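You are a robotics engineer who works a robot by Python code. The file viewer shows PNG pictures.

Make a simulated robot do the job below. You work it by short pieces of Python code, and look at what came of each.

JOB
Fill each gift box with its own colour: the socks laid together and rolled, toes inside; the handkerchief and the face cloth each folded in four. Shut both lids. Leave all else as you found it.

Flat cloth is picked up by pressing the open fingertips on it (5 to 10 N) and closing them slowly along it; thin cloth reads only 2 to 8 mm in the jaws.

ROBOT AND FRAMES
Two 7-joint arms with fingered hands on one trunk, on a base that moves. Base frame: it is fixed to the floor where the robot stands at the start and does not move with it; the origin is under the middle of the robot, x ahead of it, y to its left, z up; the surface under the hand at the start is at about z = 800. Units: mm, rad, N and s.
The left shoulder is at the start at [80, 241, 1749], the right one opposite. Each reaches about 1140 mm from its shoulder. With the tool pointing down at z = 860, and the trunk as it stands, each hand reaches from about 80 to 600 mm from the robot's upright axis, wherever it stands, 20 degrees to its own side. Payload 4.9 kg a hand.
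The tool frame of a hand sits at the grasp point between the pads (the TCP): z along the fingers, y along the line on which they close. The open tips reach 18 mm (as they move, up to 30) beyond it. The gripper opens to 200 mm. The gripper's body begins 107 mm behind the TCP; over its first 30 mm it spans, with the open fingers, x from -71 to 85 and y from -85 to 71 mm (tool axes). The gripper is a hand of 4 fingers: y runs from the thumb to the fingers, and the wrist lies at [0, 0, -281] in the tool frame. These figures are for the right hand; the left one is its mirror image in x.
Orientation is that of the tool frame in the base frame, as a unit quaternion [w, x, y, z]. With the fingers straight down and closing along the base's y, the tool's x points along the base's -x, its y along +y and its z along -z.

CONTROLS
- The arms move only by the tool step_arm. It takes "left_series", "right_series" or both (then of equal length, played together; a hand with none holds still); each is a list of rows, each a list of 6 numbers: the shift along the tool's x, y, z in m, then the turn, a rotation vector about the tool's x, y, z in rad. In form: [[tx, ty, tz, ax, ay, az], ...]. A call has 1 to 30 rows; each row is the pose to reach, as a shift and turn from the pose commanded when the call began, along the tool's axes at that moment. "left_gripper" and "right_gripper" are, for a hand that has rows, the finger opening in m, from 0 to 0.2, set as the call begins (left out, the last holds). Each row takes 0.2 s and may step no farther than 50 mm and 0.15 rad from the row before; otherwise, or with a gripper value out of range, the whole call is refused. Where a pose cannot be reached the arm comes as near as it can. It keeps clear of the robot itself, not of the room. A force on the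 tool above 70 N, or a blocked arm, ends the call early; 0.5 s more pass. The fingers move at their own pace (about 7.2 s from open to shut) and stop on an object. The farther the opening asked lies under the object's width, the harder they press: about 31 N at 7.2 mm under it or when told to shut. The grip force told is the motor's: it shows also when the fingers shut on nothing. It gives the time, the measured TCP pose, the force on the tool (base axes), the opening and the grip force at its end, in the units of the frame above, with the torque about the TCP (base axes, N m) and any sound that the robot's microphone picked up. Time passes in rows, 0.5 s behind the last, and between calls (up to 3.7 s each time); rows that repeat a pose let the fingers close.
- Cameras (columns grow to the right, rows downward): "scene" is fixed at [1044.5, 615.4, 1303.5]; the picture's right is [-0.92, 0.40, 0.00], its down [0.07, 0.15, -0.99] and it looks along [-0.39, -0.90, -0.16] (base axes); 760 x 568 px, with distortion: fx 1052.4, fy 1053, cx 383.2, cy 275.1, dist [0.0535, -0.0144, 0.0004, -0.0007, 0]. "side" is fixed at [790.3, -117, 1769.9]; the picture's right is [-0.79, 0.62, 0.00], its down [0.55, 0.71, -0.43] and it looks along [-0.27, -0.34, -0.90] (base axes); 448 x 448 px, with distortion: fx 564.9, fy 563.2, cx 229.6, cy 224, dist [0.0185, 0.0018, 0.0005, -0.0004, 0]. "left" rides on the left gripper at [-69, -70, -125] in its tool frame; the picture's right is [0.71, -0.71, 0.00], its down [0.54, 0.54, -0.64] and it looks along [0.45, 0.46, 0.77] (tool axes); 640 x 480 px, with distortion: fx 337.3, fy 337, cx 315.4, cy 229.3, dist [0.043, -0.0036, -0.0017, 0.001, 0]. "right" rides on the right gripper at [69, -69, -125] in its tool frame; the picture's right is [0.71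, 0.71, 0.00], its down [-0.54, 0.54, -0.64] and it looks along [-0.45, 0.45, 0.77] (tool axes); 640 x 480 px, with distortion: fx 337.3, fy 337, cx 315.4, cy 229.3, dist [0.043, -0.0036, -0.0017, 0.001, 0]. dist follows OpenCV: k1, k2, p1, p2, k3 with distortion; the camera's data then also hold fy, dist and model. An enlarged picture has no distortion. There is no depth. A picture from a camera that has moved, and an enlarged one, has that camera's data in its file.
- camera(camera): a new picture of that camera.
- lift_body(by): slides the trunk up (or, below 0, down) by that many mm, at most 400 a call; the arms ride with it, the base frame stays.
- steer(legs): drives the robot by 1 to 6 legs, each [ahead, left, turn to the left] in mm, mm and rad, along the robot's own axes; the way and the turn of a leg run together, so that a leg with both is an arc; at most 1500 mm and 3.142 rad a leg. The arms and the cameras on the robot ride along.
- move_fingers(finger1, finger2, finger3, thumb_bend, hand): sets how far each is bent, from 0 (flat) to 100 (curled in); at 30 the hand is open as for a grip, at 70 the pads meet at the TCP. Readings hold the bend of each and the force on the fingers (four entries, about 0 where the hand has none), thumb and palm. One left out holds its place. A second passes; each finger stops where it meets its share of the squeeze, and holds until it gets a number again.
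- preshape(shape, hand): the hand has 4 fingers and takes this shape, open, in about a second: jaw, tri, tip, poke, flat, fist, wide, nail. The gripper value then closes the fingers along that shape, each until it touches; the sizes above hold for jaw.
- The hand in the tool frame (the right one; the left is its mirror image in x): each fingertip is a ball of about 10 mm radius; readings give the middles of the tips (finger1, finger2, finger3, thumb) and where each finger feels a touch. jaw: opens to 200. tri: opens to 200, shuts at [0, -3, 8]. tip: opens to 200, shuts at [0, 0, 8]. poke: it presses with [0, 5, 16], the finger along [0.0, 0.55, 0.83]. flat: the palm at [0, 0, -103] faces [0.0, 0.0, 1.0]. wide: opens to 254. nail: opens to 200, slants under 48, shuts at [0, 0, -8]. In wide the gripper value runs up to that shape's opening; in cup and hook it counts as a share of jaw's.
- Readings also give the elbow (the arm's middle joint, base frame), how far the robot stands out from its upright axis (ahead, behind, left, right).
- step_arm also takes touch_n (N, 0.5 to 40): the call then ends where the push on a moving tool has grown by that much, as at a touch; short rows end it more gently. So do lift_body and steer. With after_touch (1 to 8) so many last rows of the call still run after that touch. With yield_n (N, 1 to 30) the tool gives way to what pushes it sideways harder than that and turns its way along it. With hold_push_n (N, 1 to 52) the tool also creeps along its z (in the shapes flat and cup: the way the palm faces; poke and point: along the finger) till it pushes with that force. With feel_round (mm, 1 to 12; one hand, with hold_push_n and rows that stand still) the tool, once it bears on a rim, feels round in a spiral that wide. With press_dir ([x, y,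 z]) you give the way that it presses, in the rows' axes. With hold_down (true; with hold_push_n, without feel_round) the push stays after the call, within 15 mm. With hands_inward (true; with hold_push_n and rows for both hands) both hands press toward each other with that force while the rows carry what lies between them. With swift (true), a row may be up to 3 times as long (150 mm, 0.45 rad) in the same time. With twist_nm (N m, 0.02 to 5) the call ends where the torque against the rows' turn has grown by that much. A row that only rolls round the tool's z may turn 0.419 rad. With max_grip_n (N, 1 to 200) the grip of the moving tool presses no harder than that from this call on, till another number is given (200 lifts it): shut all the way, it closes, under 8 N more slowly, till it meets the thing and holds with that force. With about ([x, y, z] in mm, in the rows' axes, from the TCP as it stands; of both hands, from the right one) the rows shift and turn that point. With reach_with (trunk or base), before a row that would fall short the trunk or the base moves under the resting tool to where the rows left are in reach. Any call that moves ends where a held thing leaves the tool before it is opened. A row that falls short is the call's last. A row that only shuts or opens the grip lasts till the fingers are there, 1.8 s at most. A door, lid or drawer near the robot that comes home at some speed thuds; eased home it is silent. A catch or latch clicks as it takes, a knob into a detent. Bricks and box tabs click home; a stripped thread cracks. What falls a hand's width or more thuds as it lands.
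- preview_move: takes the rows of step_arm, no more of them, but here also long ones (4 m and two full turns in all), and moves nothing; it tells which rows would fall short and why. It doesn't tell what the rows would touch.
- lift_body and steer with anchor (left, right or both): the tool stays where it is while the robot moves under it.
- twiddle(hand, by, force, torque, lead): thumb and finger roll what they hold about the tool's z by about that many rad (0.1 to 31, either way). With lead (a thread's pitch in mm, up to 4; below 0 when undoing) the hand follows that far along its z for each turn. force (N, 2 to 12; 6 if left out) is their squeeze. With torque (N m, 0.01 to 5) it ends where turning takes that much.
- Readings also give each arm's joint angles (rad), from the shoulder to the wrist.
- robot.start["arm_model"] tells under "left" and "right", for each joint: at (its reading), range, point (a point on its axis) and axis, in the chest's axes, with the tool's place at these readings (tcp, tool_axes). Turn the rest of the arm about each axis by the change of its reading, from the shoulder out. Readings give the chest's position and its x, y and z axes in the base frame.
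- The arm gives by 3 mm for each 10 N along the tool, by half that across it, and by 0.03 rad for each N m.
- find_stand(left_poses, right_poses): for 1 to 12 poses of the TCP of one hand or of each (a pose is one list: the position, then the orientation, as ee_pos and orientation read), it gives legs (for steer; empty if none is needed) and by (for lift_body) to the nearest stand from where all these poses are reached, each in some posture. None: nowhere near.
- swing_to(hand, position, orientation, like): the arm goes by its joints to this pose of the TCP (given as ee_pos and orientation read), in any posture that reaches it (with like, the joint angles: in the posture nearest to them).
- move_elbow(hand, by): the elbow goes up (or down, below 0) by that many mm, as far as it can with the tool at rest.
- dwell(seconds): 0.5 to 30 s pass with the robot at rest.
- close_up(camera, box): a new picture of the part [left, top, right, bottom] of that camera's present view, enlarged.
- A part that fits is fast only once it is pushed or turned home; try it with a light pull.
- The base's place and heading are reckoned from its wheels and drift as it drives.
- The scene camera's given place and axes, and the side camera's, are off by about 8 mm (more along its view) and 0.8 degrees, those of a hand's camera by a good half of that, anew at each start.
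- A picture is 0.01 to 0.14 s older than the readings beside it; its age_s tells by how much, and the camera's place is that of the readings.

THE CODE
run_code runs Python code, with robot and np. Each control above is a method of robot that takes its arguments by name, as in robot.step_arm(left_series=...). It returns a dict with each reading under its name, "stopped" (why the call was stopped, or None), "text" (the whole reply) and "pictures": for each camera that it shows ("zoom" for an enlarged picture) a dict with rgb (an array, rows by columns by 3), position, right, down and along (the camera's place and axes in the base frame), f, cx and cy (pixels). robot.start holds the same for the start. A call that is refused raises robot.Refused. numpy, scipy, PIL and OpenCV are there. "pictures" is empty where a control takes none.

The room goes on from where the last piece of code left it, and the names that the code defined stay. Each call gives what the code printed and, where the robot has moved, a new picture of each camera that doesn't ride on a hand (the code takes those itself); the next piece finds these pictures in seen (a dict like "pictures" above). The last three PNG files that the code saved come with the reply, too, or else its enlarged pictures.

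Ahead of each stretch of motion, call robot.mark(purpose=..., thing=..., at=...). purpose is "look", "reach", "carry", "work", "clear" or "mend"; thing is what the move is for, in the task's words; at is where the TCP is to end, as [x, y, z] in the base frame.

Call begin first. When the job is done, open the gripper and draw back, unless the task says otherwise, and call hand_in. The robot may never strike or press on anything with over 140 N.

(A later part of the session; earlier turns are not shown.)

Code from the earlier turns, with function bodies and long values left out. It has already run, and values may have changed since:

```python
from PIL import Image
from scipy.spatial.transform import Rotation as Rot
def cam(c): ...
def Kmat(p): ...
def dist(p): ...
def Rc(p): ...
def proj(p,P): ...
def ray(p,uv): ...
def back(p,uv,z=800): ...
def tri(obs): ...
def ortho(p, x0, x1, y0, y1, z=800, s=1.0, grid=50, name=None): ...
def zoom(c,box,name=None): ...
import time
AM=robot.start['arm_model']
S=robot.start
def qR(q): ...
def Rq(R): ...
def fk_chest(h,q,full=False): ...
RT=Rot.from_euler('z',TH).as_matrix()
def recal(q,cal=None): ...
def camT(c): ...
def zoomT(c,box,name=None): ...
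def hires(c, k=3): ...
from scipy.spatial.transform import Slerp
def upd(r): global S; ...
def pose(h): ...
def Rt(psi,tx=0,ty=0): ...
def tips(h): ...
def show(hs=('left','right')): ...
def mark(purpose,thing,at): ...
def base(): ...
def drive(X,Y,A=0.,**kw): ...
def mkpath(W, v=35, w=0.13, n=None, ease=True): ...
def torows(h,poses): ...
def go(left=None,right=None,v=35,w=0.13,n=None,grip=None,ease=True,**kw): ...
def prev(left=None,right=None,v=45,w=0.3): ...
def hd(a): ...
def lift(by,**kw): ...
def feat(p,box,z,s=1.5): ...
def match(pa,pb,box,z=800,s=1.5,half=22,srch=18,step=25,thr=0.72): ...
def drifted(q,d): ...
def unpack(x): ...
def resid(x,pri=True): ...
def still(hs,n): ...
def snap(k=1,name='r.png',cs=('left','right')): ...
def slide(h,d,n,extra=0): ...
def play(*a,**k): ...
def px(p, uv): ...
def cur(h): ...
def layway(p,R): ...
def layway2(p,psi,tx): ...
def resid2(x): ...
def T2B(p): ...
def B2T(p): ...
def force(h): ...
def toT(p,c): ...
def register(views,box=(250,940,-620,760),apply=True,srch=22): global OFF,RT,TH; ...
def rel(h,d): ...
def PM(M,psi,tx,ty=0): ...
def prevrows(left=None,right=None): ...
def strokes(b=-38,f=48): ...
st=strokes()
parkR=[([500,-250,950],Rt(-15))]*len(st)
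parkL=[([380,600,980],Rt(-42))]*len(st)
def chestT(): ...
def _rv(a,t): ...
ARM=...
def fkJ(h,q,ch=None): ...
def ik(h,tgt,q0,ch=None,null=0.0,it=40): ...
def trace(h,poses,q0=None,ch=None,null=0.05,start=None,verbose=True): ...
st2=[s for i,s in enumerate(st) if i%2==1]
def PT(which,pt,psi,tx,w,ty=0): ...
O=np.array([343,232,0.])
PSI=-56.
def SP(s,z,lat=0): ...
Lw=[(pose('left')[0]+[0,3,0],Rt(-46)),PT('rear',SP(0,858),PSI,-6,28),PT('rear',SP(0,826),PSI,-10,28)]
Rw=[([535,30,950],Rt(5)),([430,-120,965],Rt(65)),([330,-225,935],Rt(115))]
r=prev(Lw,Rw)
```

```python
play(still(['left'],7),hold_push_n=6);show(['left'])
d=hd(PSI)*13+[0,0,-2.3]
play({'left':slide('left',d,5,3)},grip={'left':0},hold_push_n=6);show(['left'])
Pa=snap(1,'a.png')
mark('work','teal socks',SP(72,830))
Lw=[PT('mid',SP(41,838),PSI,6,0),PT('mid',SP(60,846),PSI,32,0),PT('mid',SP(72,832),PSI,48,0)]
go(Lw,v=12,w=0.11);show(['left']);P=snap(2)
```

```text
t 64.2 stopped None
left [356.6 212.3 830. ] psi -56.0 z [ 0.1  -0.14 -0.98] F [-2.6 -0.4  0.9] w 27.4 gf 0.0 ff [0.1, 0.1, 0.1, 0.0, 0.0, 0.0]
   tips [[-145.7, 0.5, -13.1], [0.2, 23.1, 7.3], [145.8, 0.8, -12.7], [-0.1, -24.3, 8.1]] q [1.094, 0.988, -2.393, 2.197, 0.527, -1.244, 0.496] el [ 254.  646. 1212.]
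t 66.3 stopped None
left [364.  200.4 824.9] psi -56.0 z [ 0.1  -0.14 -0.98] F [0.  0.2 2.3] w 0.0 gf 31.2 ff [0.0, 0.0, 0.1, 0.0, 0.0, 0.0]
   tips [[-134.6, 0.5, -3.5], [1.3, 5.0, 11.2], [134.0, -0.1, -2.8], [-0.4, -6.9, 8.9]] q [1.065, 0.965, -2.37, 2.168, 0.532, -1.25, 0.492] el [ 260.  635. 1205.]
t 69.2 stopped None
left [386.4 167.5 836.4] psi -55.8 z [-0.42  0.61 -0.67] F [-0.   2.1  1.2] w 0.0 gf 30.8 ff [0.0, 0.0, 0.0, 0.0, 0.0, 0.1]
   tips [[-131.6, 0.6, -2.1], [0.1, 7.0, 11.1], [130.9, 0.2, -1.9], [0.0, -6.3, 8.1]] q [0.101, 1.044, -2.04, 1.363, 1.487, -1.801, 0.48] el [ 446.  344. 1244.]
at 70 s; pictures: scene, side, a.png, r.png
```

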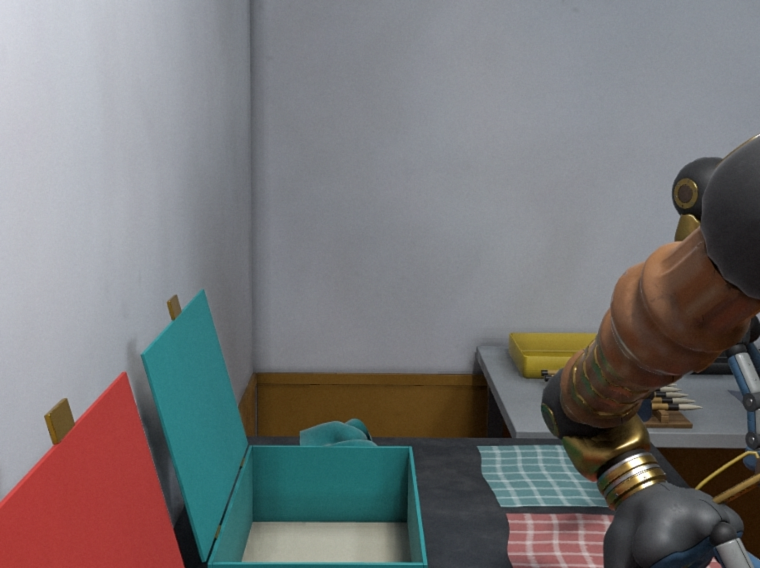

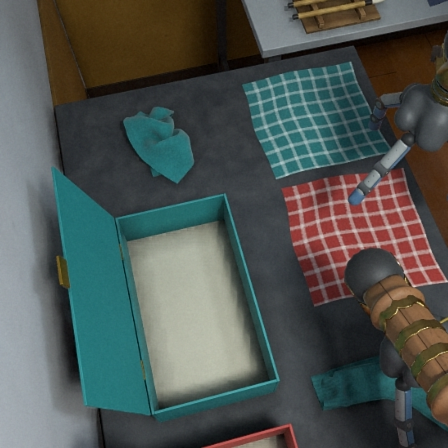

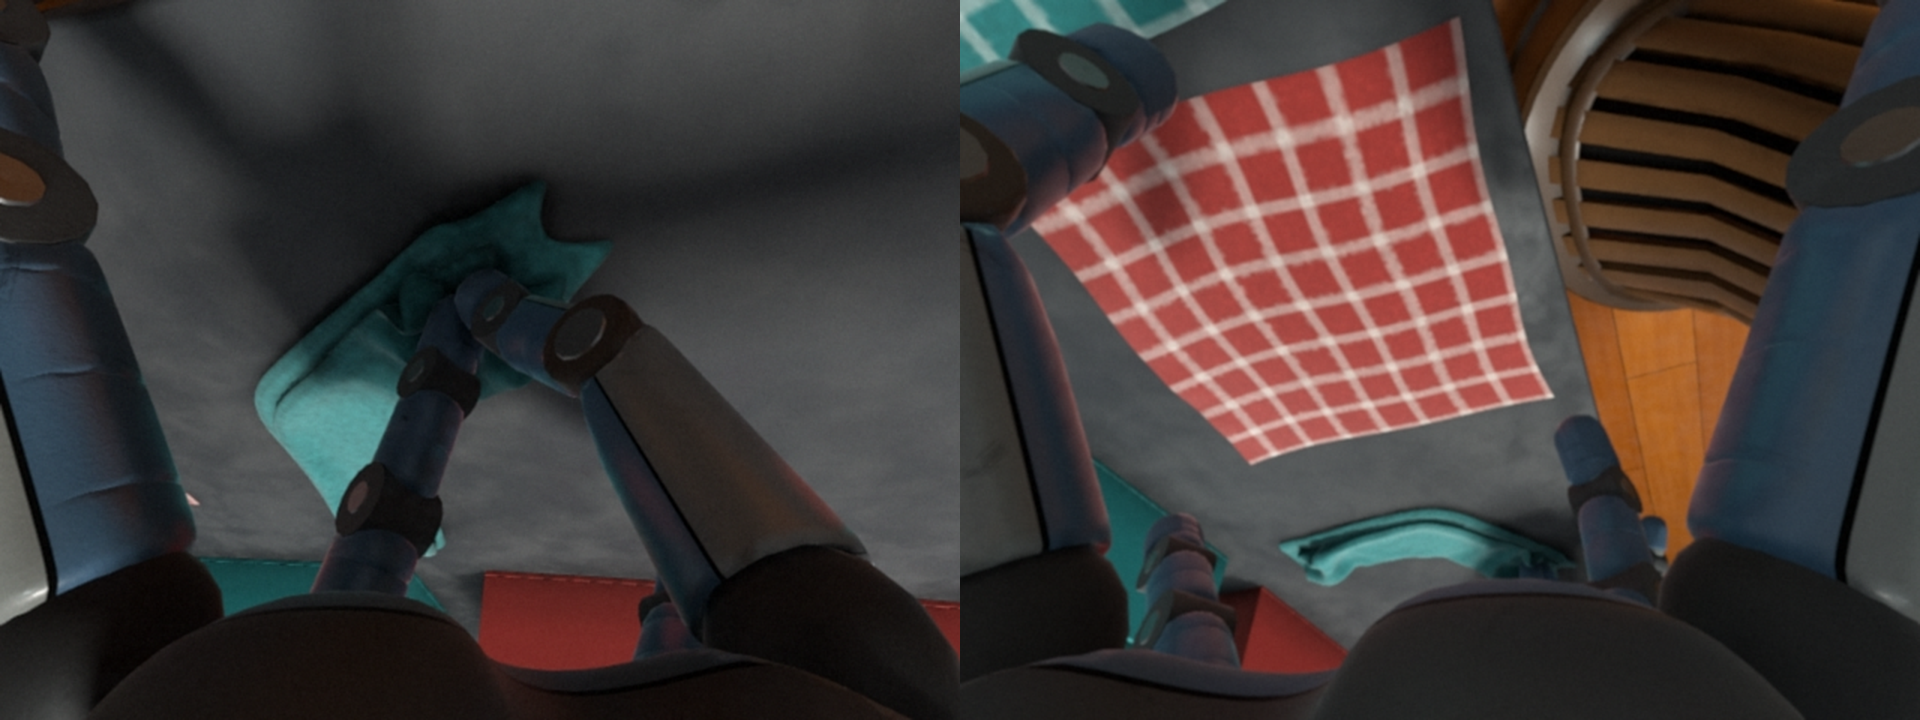

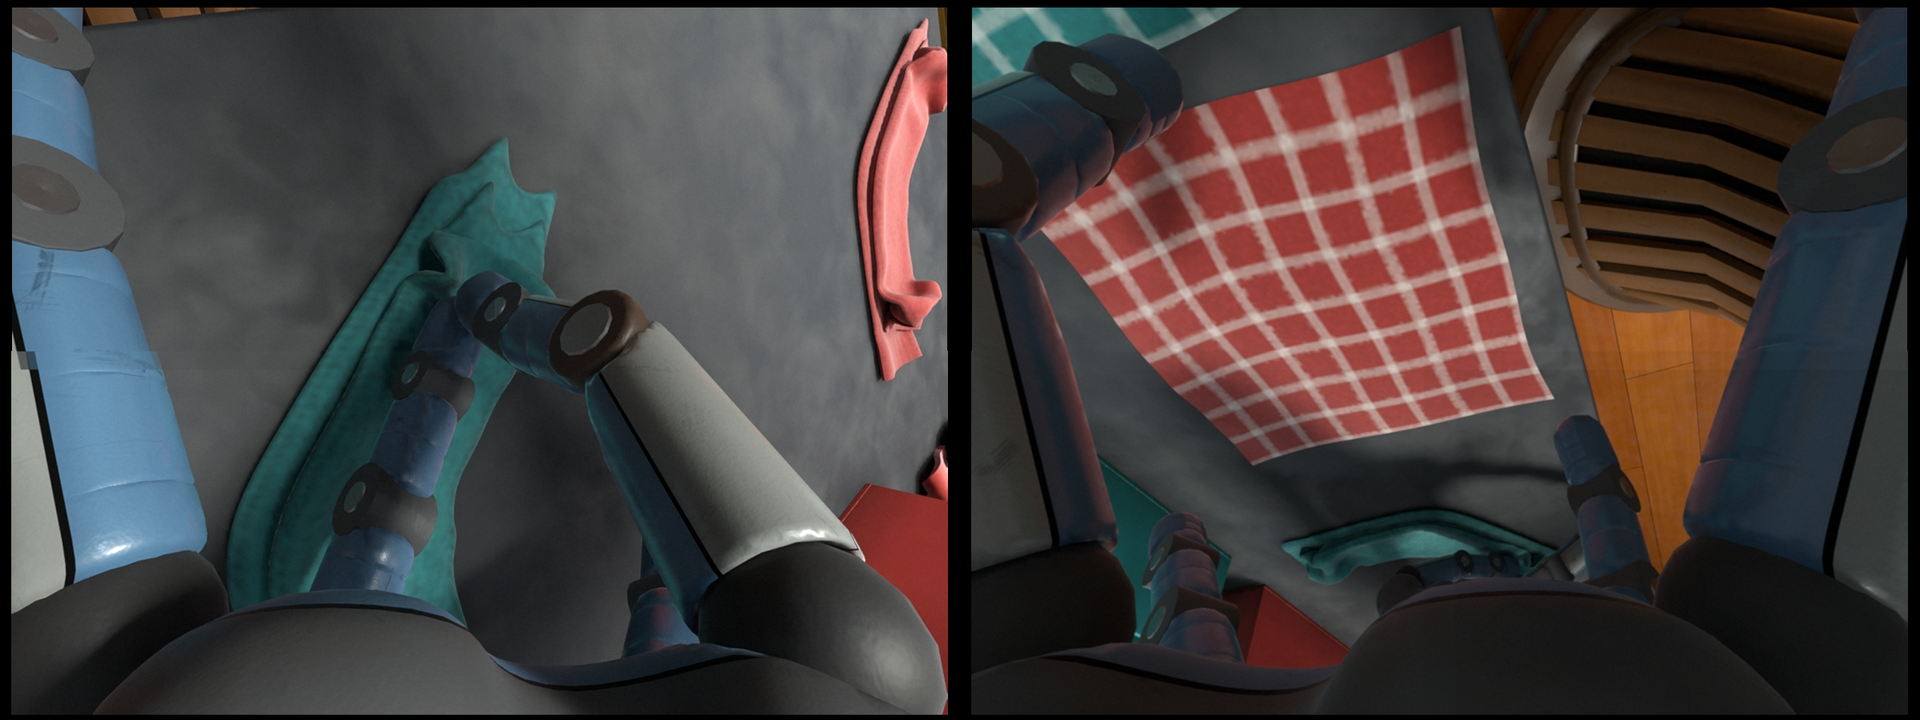

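```python
def gap(h):
    t=np.array(S[h+'_fingertips']);return round(float(np.linalg.norm(t[1]-t[3])),1)
Lw=[PT('mid',SP(50,850),PSI,22,28),PT('rear',SP(0,834),PSI,-8,28),PT('rear',SP(0,809.5),PSI,-8,28)]
mark('mend','teal socks',Lw[-1][0])
go(Lw,v=12,w=0.13,grip={'left':28});show(['left']);print(tips('left').round(1))
P=snap(2)
```

```text
t 72.8 stopped None
left [355.1 214.3 821.4] psi -56.1 z [ 0.07 -0.11 -0.99] F [-0.5  1.4  8.3] w 29.2 gf 0.1 ff [0.0, 0.1, 0.1, 0.0, 0.1, 0.1]
   tips [[-146.4, -0.1, -13.0], [-0.1, 24.1, 7.9], [146.1, 0.2, -13.1], [-0.3, -20.8, 7.3]] q [0.855, 1.147, -2.435, 2.169, 0.583, -1.121, 0.733] el [ 344.  622. 1271.]
[[232.6 134.1 834.6]
 [368.9 193.5 816.9]
 [475.5 297.2 834.1]
 [343.9 230.4 811.3]]
at 73 s; pictures: scene, side, r.png
```

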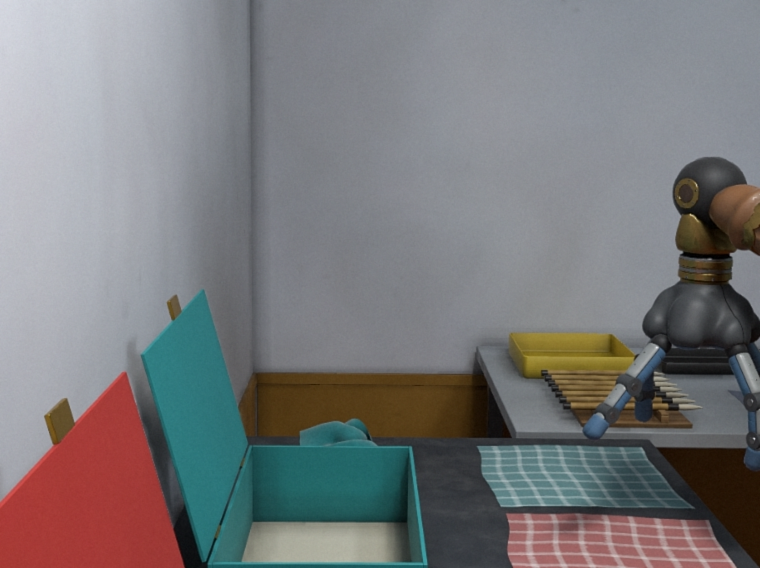

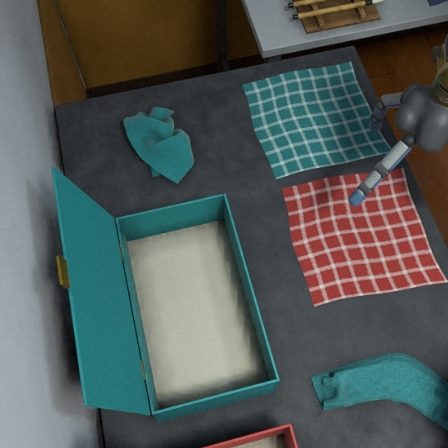

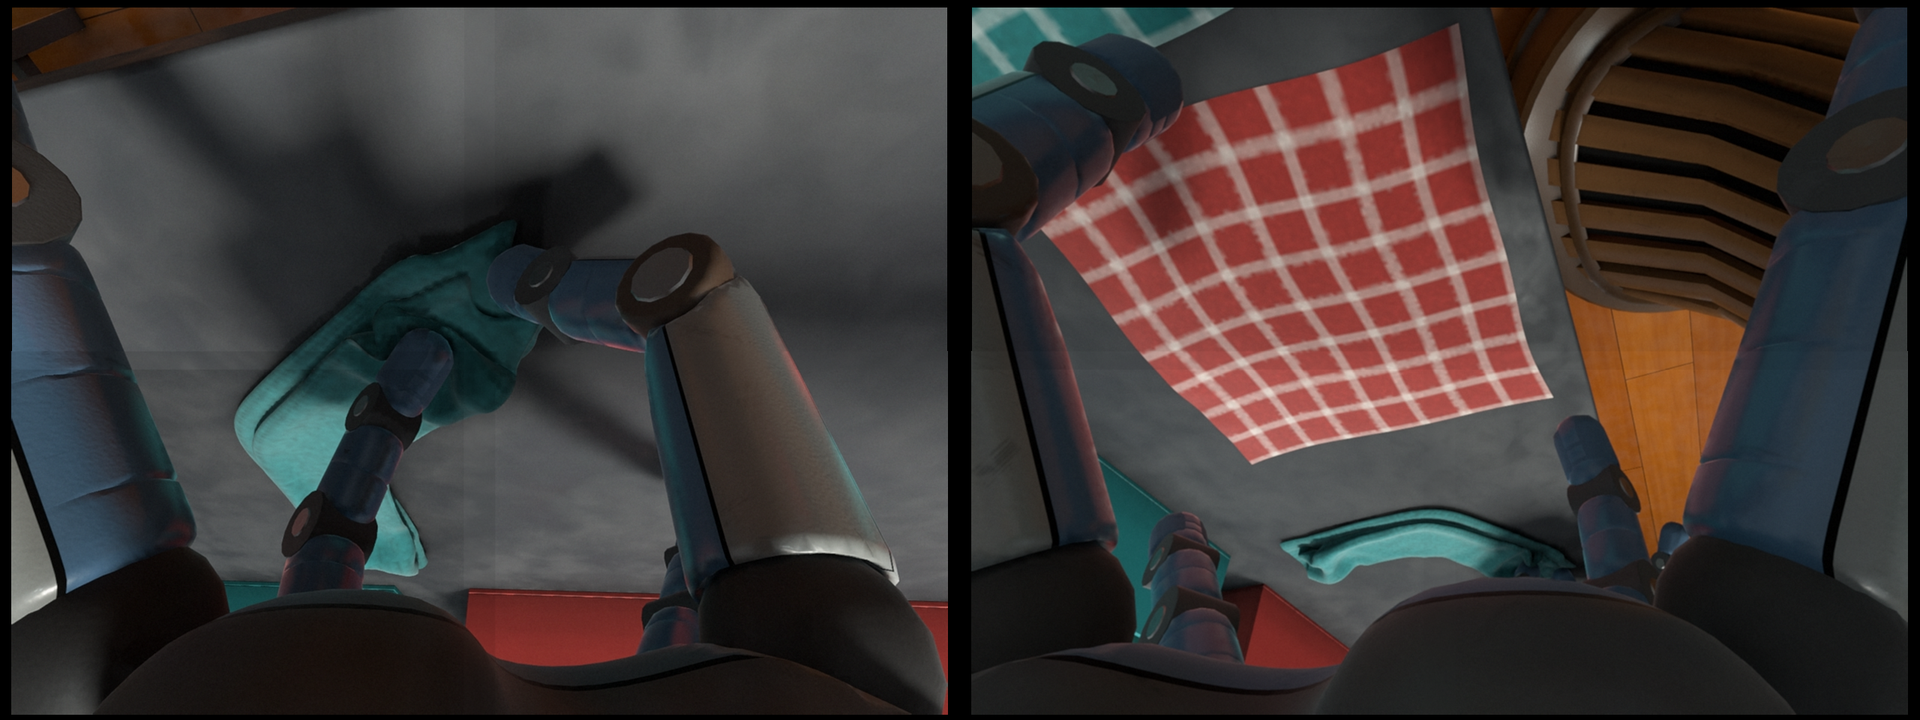

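```python
d=hd(PSI)*12+[0,0,-1.8]
play({'left':slide('left',d,5,2)},grip={'left':0},hold_push_n=7);show(['left']);print(gap('left'))
Pa=snap(1,'a.png',cs=('left',))
if gap('left')>15.5:
    mark('work','teal socks',SP(72,830))
    Lw=[PT('mid',SP(40,836),PSI,6,0),PT('mid',SP(60,846),PSI,32,0),PT('mid',SP(72,832),PSI,48,0)]
    go(Lw,v=12,w=0.11);show(['left']);print(gap('left'));P=snap(2)
```

```text
t 74.7 stopped None
left [362.5 203.4 822. ] psi -56.2 z [ 0.08 -0.12 -0.99] F [ 0.8 -1.   6.3] w 0.0 gf 30.6 ff [0.0, 0.0, 0.0, 0.1, 0.0, 0.0]
   tips [[-138.4, 0.5, -6.5], [-0.2, 7.1, 8.8], [139.0, 0.4, -6.7], [0.4, -5.6, 7.9]] q [0.838, 1.136, -2.412, 2.155, 0.592, -1.126, 0.73] el [ 349.  615. 1268.]
12.7
at 75 s; pictures: scene, side, a.png
```

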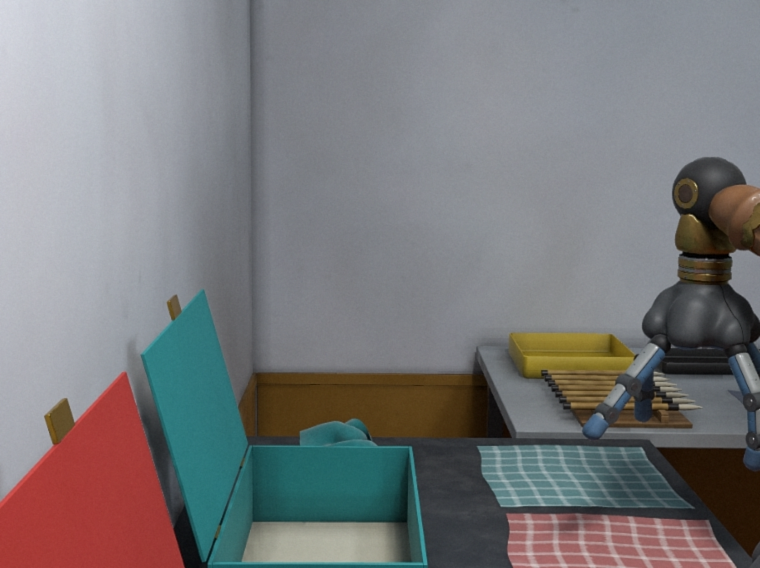

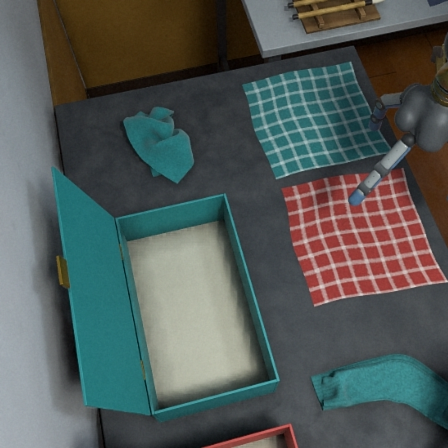

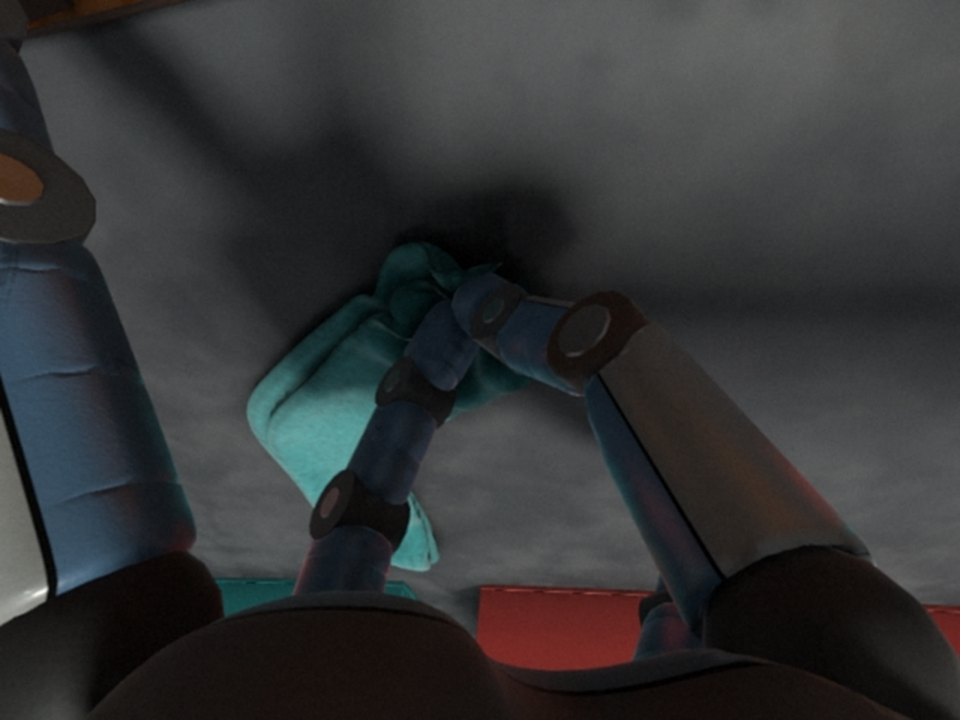

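```python
def bright(p,name,g=0.6,size=None):
    a=p['rgb'].astype(np.float32)/255;a=(a/np.percentile(a,99.5)).clip(0,1)**g
    I=Image.fromarray((a*255).astype(np.uint8))
    if size: I=I.resize(size,Image.LANCZOS)
    if name: I.save(name)
    return np.array(I)
def zat(c,pt,half_mm=50):
    p=camT(c);u=proj(p,pt)[0];dd=(np.asarray(pt)-p['position'])@p['along'];hp=max(half_mm*p['f']/dd,20);H,Wd=p['rgb'].shape[:2]
    a=Wd/H;b=[u[0]-hp*a,u[1]-hp,u[0]+hp*a,u[1]+hp]
    dx=max(0,-b[0])-max(0,b[2]-Wd);dy=max(0,-b[1])-max(0,b[3]-H)
    b=np.array(b)+[dx,dy,dx,dy];b=np.clip(b,0,[Wd,H,Wd,H])
    return zoomT(c,b)
def look(pt,cs=('left','right'),half=50,name='z.png'):
    Z={c:zat(c,pt,half) for c in cs}
    Image.fromarray(np.hstack([bright(Z[c],None,size=(int(720*Z[c]['rgb'].shape[1]/Z[c]['rgb'].shape[0]),720)) for c in cs])).save(name);return Z
upd(robot.dwell(seconds=0.5)) if False else None
Z=look(SP(36,812),half=45)
```

```text
at 75 s; pictures: z.png
```

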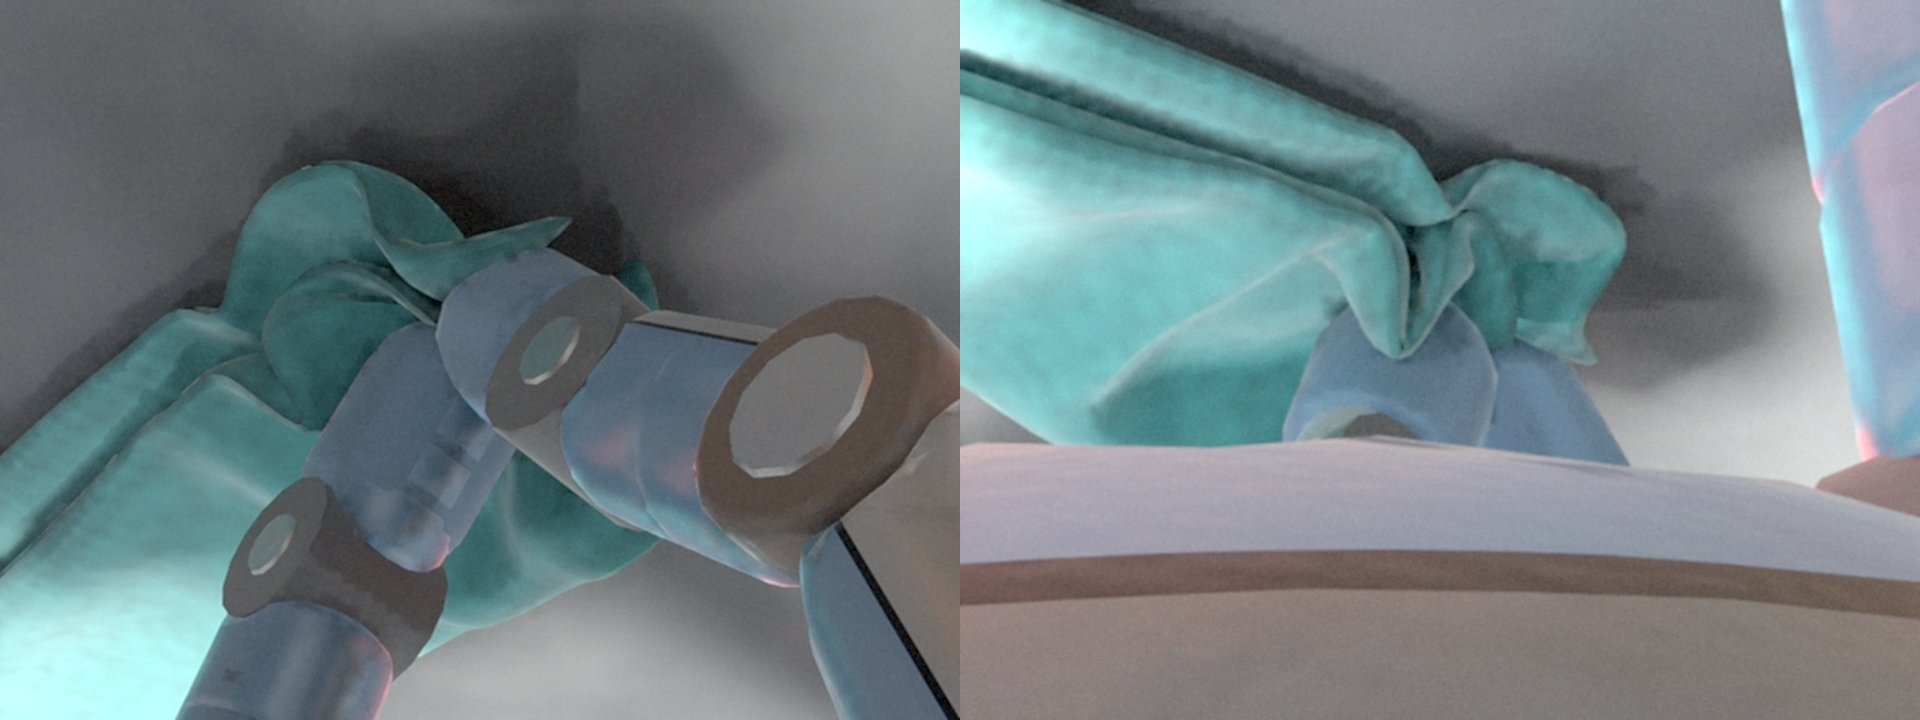

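```python
mark('work','teal socks',SP(72,830))
go([PT('mid',SP(40,836),PSI,4,0)],v=10,w=0.11);show(['left']);print(gap('left'))
Z=look(SP(40,822),half=50)
```

```text
t 76.0 stopped None
left [365.8 199.  844.2] psi -55.7 z [-0.04  0.05 -1.  ] F [0. 1. 0.] w 0.0 gf 28.5 ff [0.0, 0.0, 0.1, 0.0, 0.0, 0.0]
   tips [[-115.7, -0.1, 5.8], [-0.2, 7.1, 8.8], [118.1, 0.2, 4.3], [0.1, -5.9, 6.9]] q [0.682, 1.15, -2.276, 2.107, 0.864, -1.316, 0.714] el [ 394.  569. 1277.]
13.1
at 76 s; pictures: scene, side, z.png
```

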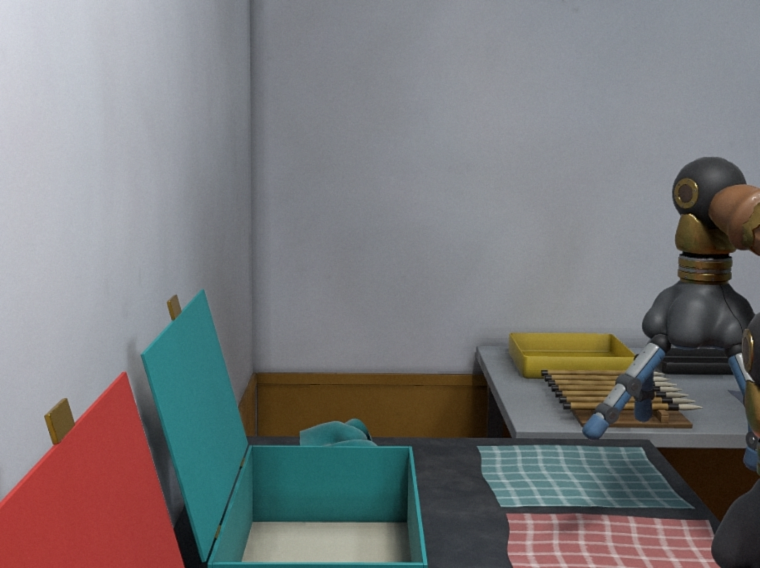

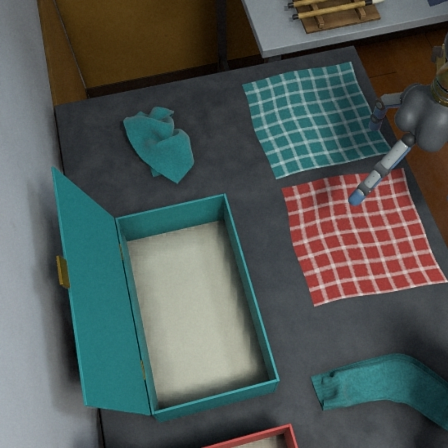

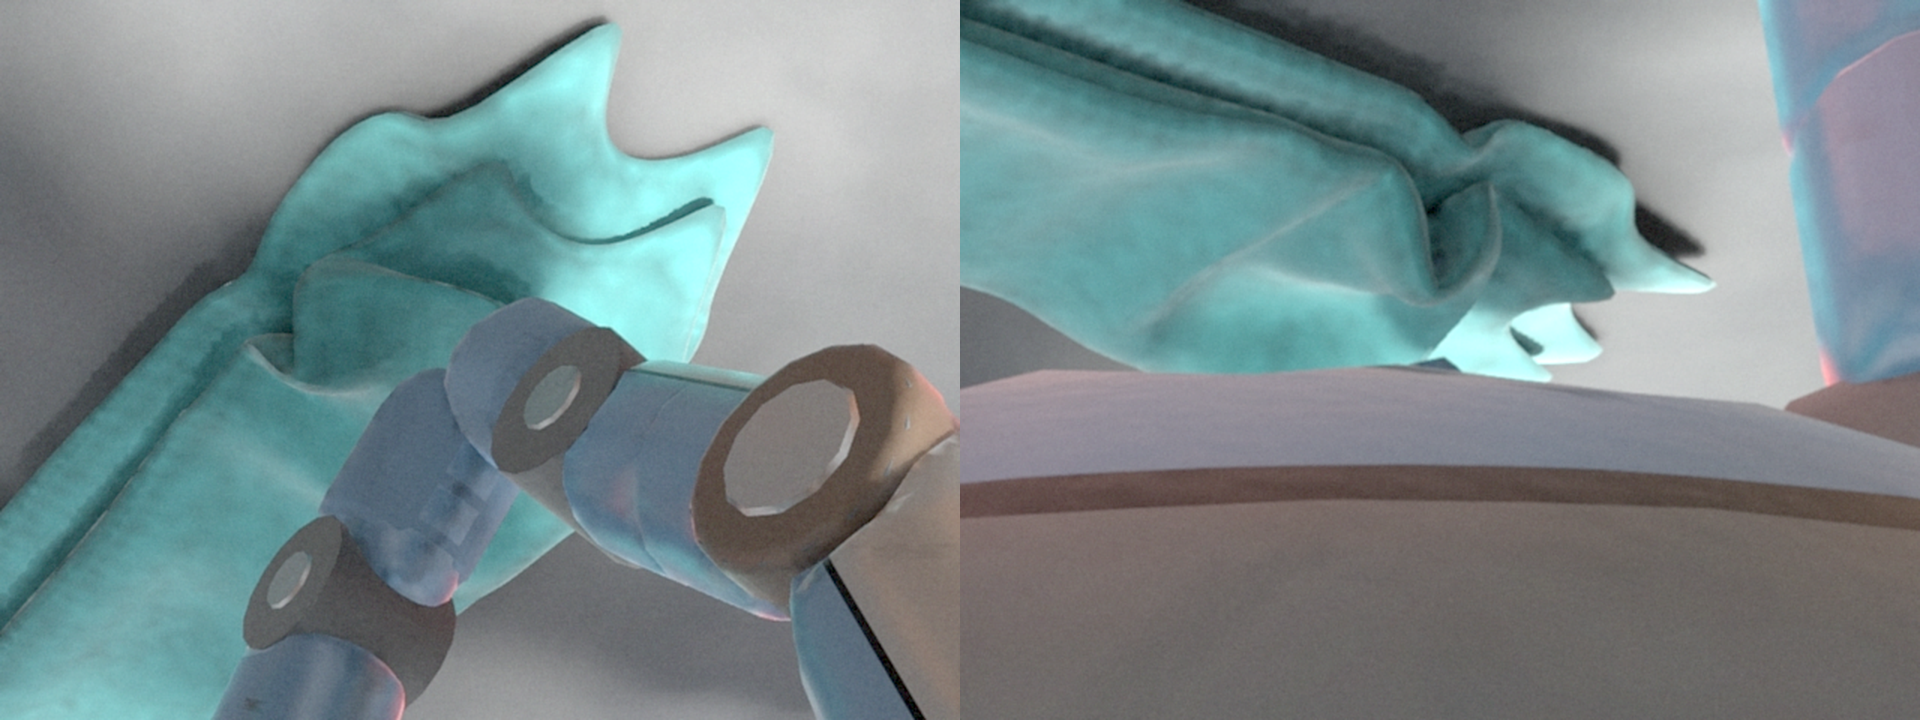

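```python
def sweep(h,tgt,q0=None,ch=None,step=0.08,n=40):
    q0=np.array(S[h+'_joint angles'] if q0 is None else q0)
    o=trace(h,[tgt],q0,ch,null=0,verbose=False);q1=o[-1][0];res=[]
    for sg in (1,-1):
        q=q1.copy();last=None
        for k in range(n):
            J=fkJ(h,q,ch)[2];nv=np.linalg.svd(J)[2][-1]
            if last is None: nv=nv*sg*np.sign(nv[0])
            elif nv@last<0: nv=-nv
            last=nv;q,mg,e,pts=ik(h,tgt,q+nv*step,ch)
            res.append((sg*(k+1),q.copy(),mg.min(),mg.argmin()+1,pts[3]))
    res.sort(key=lambda a:a[0]);return res
for s_,tx in [(30,-45),(80,-45)]:
    print(s_,tx)
    for r_ in sweep('left',PT('mid',SP(s_,822),PSI,tx,0))[::6]: print(r_[0],r_[1].round(2),'%.2f j%d'%(r_[2],r_[3]),r_[4].round())
prev([PT('mid',SP(34,815),PSI,0,0),PT('mid',SP(30,830),PSI,-45,0)],w=0.12)
```

```text
30 -45
-40 [-0.27  1.34 -3.33  2.13 -0.59 -1.53  2.79] -0.76 j3 [ 480.  242. 1341.]
-34 [ 0.03  1.38 -3.2   2.13 -0.71 -1.33  2.53] -0.63 j3 [ 497.  366. 1356.]
-28 [ 0.34  1.37 -3.06  2.13 -0.78 -1.11  2.28] -0.50 j3 [ 473.  490. 1354.]
-22 [ 0.64  1.33 -2.94  2.13 -0.79 -0.89  2.01] -0.37 j3 [ 411.  596. 1337.]
-16 [ 0.92  1.26 -2.84  2.13 -0.71 -0.69  1.71] -0.27 j3 [ 327.  669. 1308.]
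-10 [ 1.15  1.19 -2.77  2.13 -0.55 -0.54  1.37] -0.20 j3 [ 244.  706. 1278.]
-4 [ 1.33  1.12 -2.73  2.13 -0.32 -0.46  1.  ] -0.16 j3 [ 175.  717. 1252.]
3 [ 1.51  1.05 -2.7   2.13 -0.02 -0.43  0.57] -0.13 j3 [ 107.  713. 1225.]
9 [ 1.66  0.98 -2.69  2.13  0.24 -0.45  0.21] -0.12 j3 [  52.  698. 1202.]
15 [ 1.84  0.91 -2.69  2.13  0.48 -0.51 -0.15] -0.12 j3 [  -6.  669. 1178.]
21 [ 2.08  0.82 -2.72  2.13  0.66 -0.63 -0.49] -0.21 j1 [ -68.  618. 1150.]
27 [ 2.39  0.73 -2.79  2.13  0.76 -0.79 -0.78] -0.52 j1 [-122.  541. 1124.]
33 [ 2.74  0.66 -2.9   2.13  0.79 -0.97 -1.02] -0.87 j1 [-155.  450. 1106.]
39 [ 3.11  0.63 -3.06  2.13  0.77 -1.14 -1.21] -1.24 j1 [-163.  356. 1097.]
80 -45
-40 [-0.38  1.39 -3.3   2.1  -0.51 -1.47  2.89] -0.74 j3 [ 470.  192. 1362.]
-34 [-0.08  1.42 -3.15  2.1  -0.62 -1.3   2.61] -0.59 j3 [ 501.  313. 1373.]
-28 [ 0.22  1.4  -3.01  2.1  -0.68 -1.11  2.34] -0.44 j3 [ 490.  437. 1365.]
-22 [ 0.51  1.34 -2.87  2.1  -0.68 -0.91  2.05] -0.31 j3 [ 443.  547. 1340.]
-16 [ 0.78  1.25 -2.77  2.1  -0.61 -0.73  1.73] -0.20 j3 [ 370.  627. 1305.]
-10 [ 1.01  1.16 -2.69  2.1  -0.46 -0.6   1.38] -0.13 j3 [ 291.  672. 1267.]
-4 [ 1.2   1.07 -2.65  2.1  -0.25 -0.53  1.01] -0.09 j3 [ 218.  689. 1234.]
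3 [ 1.41  0.97 -2.63  2.1   0.02 -0.5   0.58] -0.06 j3 [ 142.  688. 1200.]
9 [ 1.59  0.89 -2.63  2.1   0.25 -0.53  0.21] -0.06 j3 [  79.  671. 1172.]
15 [ 1.81  0.8  -2.65  2.1   0.45 -0.6  -0.14] -0.08 j3 [  14.  637. 1143.]
21 [ 2.09  0.7  -2.71  2.1   0.6  -0.71 -0.47] -0.22 j1 [ -49.  580. 1116.]
27 [ 2.42  0.62 -2.83  2.1   0.67 -0.85 -0.73] -0.56 j1 [ -98.  505. 1096.]
33 [ 2.79  0.57 -3.    2.1   0.69 -0.99 -0.95] -0.92 j1 [-127.  423. 1085.]
39 [ 3.16  0.56 -3.18  2.1   0.68 -1.13 -1.14] -1.29 j1 [-137.  340. 1083.]
left hand would fall short: row 6, 7, 8, 9 (row 6: joint 3 at its end (1 is at the shoulder); short by 2.0 mm and 0.07 rad; another posture of the arm reaches the last pose; with reach_with the robot looks for a place from which the rows are in reach)
left fingertips at the last pose, as now bent (base frame): [[305.0, 27.0, 830.0], [415.0, 43.0, 834.0], [525.0, 68.0, 830.0], [413.0, 52.0, 825.0]]
at 76 s; pictures: scene, side
```

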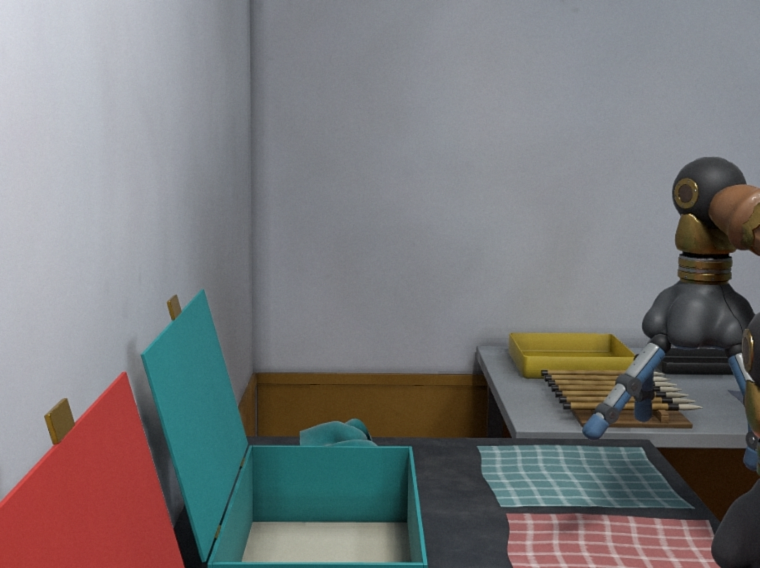

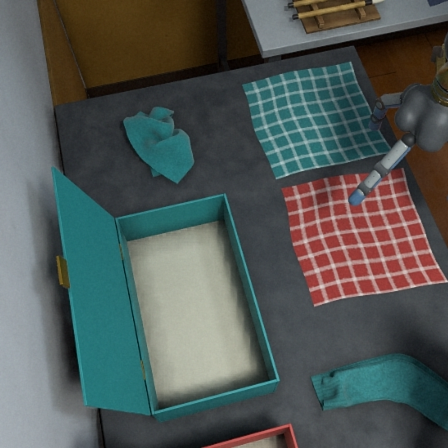

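```python
def chest_at(X,Y,z,a=0.):
    return np.array([X,Y-5,z]),Rot.from_euler('z',a,degrees=True).as_matrix()
def rollposes(dy=0,dx=0,b=-45,f=42):
    out=[]
    for (x,y,psi) in [(362,204,-56),(400,150,-56),(435,115,-25),(470,105,0)]:
        out+=[PM([x+dx,y+dy,825],psi,f),PM([x+dx,y+dy,828],psi,b)]
    return out
print(chestT()[0])
t=time.time()
for X,Y,z,a in [(-10,100,1483,0),(-90,100,1483,0),(-10,100,1400,0),(-10,-20,1483,0),(-60,0,1483,0),(-60,0,1430,0),(-10,-100,1483,0),(-10,-100,1430,0),(-60,100,1430,0)]:
    ch=chest_at(X,Y,z,a)
    o=trace('left',rollposes(),ch=ch,null=0.02,verbose=False)
    print(X,Y,z,a,[round(x[1],2) if x[2]<.01 else 'X' for x in o])
print(time.time()-t)
```

```text
[  -8.40223465  101.40912459 1483.7       ]
-10 100 1483 0 [np.float64(0.3), np.float64(-0.14), np.float64(0.3), np.float64(-0.04), np.float64(0.37), np.float64(-0.01), np.float64(0.47), np.float64(0.14)]
-90 100 1483 0 [np.float64(0.3), np.float64(0.04), np.float64(0.31), np.float64(0.13), np.float64(0.34), np.float64(0.13), np.float64(0.4), np.float64(0.18)]
-10 100 1400 0 [np.float64(0.24), np.float64(-0.08), np.float64(0.25), np.float64(0.03), np.float64(0.33), np.float64(0.05), np.float64(0.46), np.float64(0.17)]
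-10 -20 1483 0 [np.float64(0.28), np.float64(-0.12), np.float64(0.25), np.float64(-0.05), np.float64(0.29), np.float64(-0.11), np.float64(0.38), np.float64(-0.0)]
-60 0 1483 0 [np.float64(0.35), np.float64(-0.03), np.float64(0.28), np.float64(0.05), np.float64(0.29), np.float64(0.01), np.float64(0.37), np.float64(0.11)]
-60 0 1430 0 [np.float64(0.31), np.float64(0.01), np.float64(0.25), np.float64(0.09), np.float64(0.27), np.float64(0.05), np.float64(0.35), np.float64(0.13)]
-10 -100 1483 0 [np.float64(0.2), np.float64(-0.15), np.float64(0.21), np.float64(-0.05), np.float64(0.2), np.float64(-0.09), np.float64(0.35), np.float64(-0.07)]
-10 -100 1430 0 [np.float64(0.23), np.float64(-0.11), np.float64(0.2), np.float64(-0.0), np.float64(0.2), np.float64(-0.06), np.float64(0.34), np.float64(-0.04)]
-60 100 1430 0 [np.float64(0.26), np.float64(0.01), np.float64(0.27), np.float64(0.11), np.float64(0.33), np.float64(0.11), np.float64(0.42), np.float64(0.18)]
0.9381728172302246
at 76 s; pictures: none, as the robot has not moved
```

```python
P=snap(2)
def bortho(p,*a,name=None,g=0.7,**k):
    q=dict(p);q['rgb']=bright(p,None,g);return ortho(q,*a,name=name,**k)
bortho(P['left'],290,480,60,290,z=805,s=5,grid=10,name='o.png')
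for s_ in (0,30,66): print(SP(s_,0))
```

```text
[343. 232.   0.]
[359.7757871  207.12887282   0.        ]
[379.90673163 177.28352021   0.        ]
at 76 s; pictures: r.png, o.png
```

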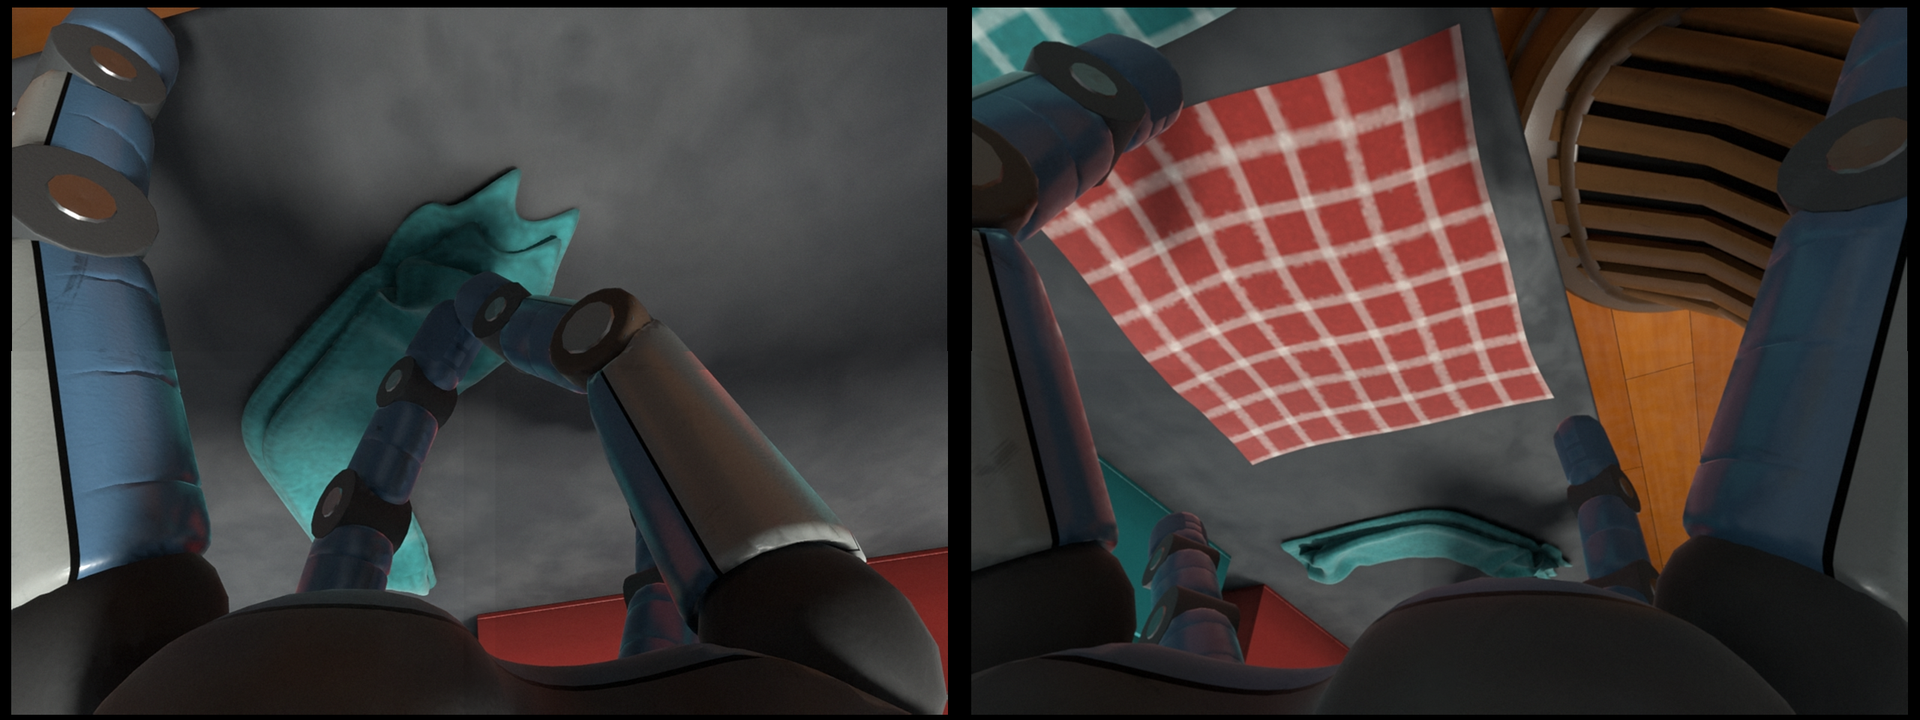

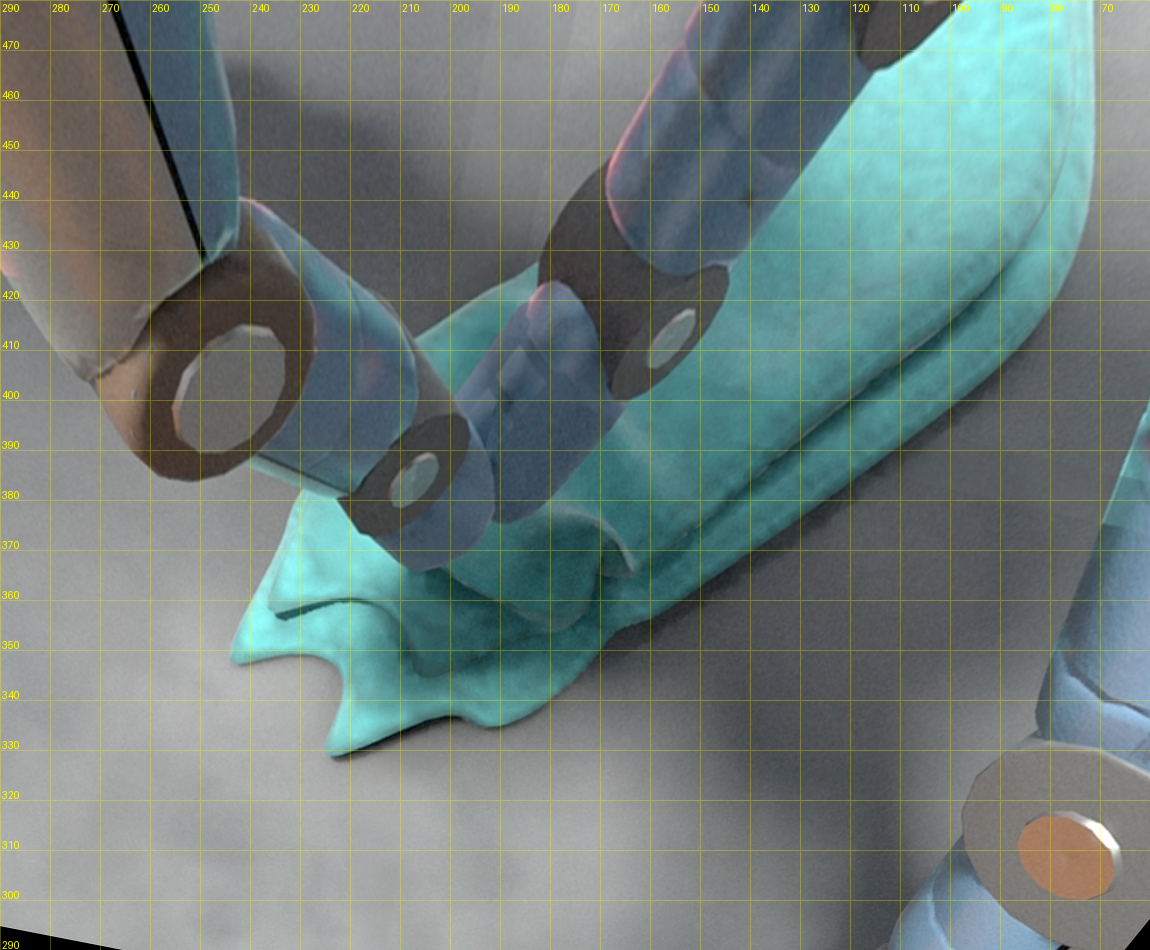

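```python
Lw=[PT('mid',SP(43,834),PSI,0,48),PT('mid',SP(44,828),PSI,-2,48),PT('mid',SP(44,810.3),PSI,-2,48)]
mark('mend','teal socks',Lw[-1][0])
p0=cur('left');PP=mkpath({'left':Lw},v=6);PP['left']=[PP['left'][0]]*5+PP['left']
play(PP,grip={'left':48});show(['left']);print(tips('left').round(1))
d=hd(PSI)*22+[0,0,-.8]
play({'left':slide('left',d,8,3)},grip={'left':0},hold_push_n=8);show(['left']);print(gap('left'))
Z=look(SP(62,815),half=50)
```

```text
t 79.3 stopped None
left [367.1 195.8 819.8] psi -55.7 z [ 0.01 -0.03 -1.  ] F [0.3 2.5 4.2] w 48.6 gf 8.4 ff [0.0, 0.0, 0.1, 0.0, 0.1, 0.0]
   tips [[-144.3, 0.2, -11.8], [-0.2, 30.7, 6.3], [144.7, -0.4, -12.4], [-0.5, -32.0, 7.2]] q [0.744, 1.121, -2.339, 2.096, 0.735, -1.216, 0.71] el [ 373.  585. 1263.]
[[247.8 114.8 832.3]
 [384.3 170.2 814.4]
 [486.3 278.  831.5]
 [348.8 221.8 811.7]]
t 81.7 stopped None
left [379.6 178.7 817.9] psi -55.7 z [ 0.02 -0.03 -1.  ] F [-1.   2.4  7.8] w 14.4 gf 31.3 ff [0.0, 0.0, 0.1, 0.0, 0.0, 0.0]
   tips [[-115.5, 0.7, 5.9], [-0.8, 8.8, 2.9], [115.3, 0.0, 6.1], [0.1, -11.3, 5.8]] q [0.703, 1.103, -2.3, 2.058, 0.754, -1.227, 0.7] el [ 380.  569. 1257.]
20.3
at 82 s; pictures: scene, side, z.png
```

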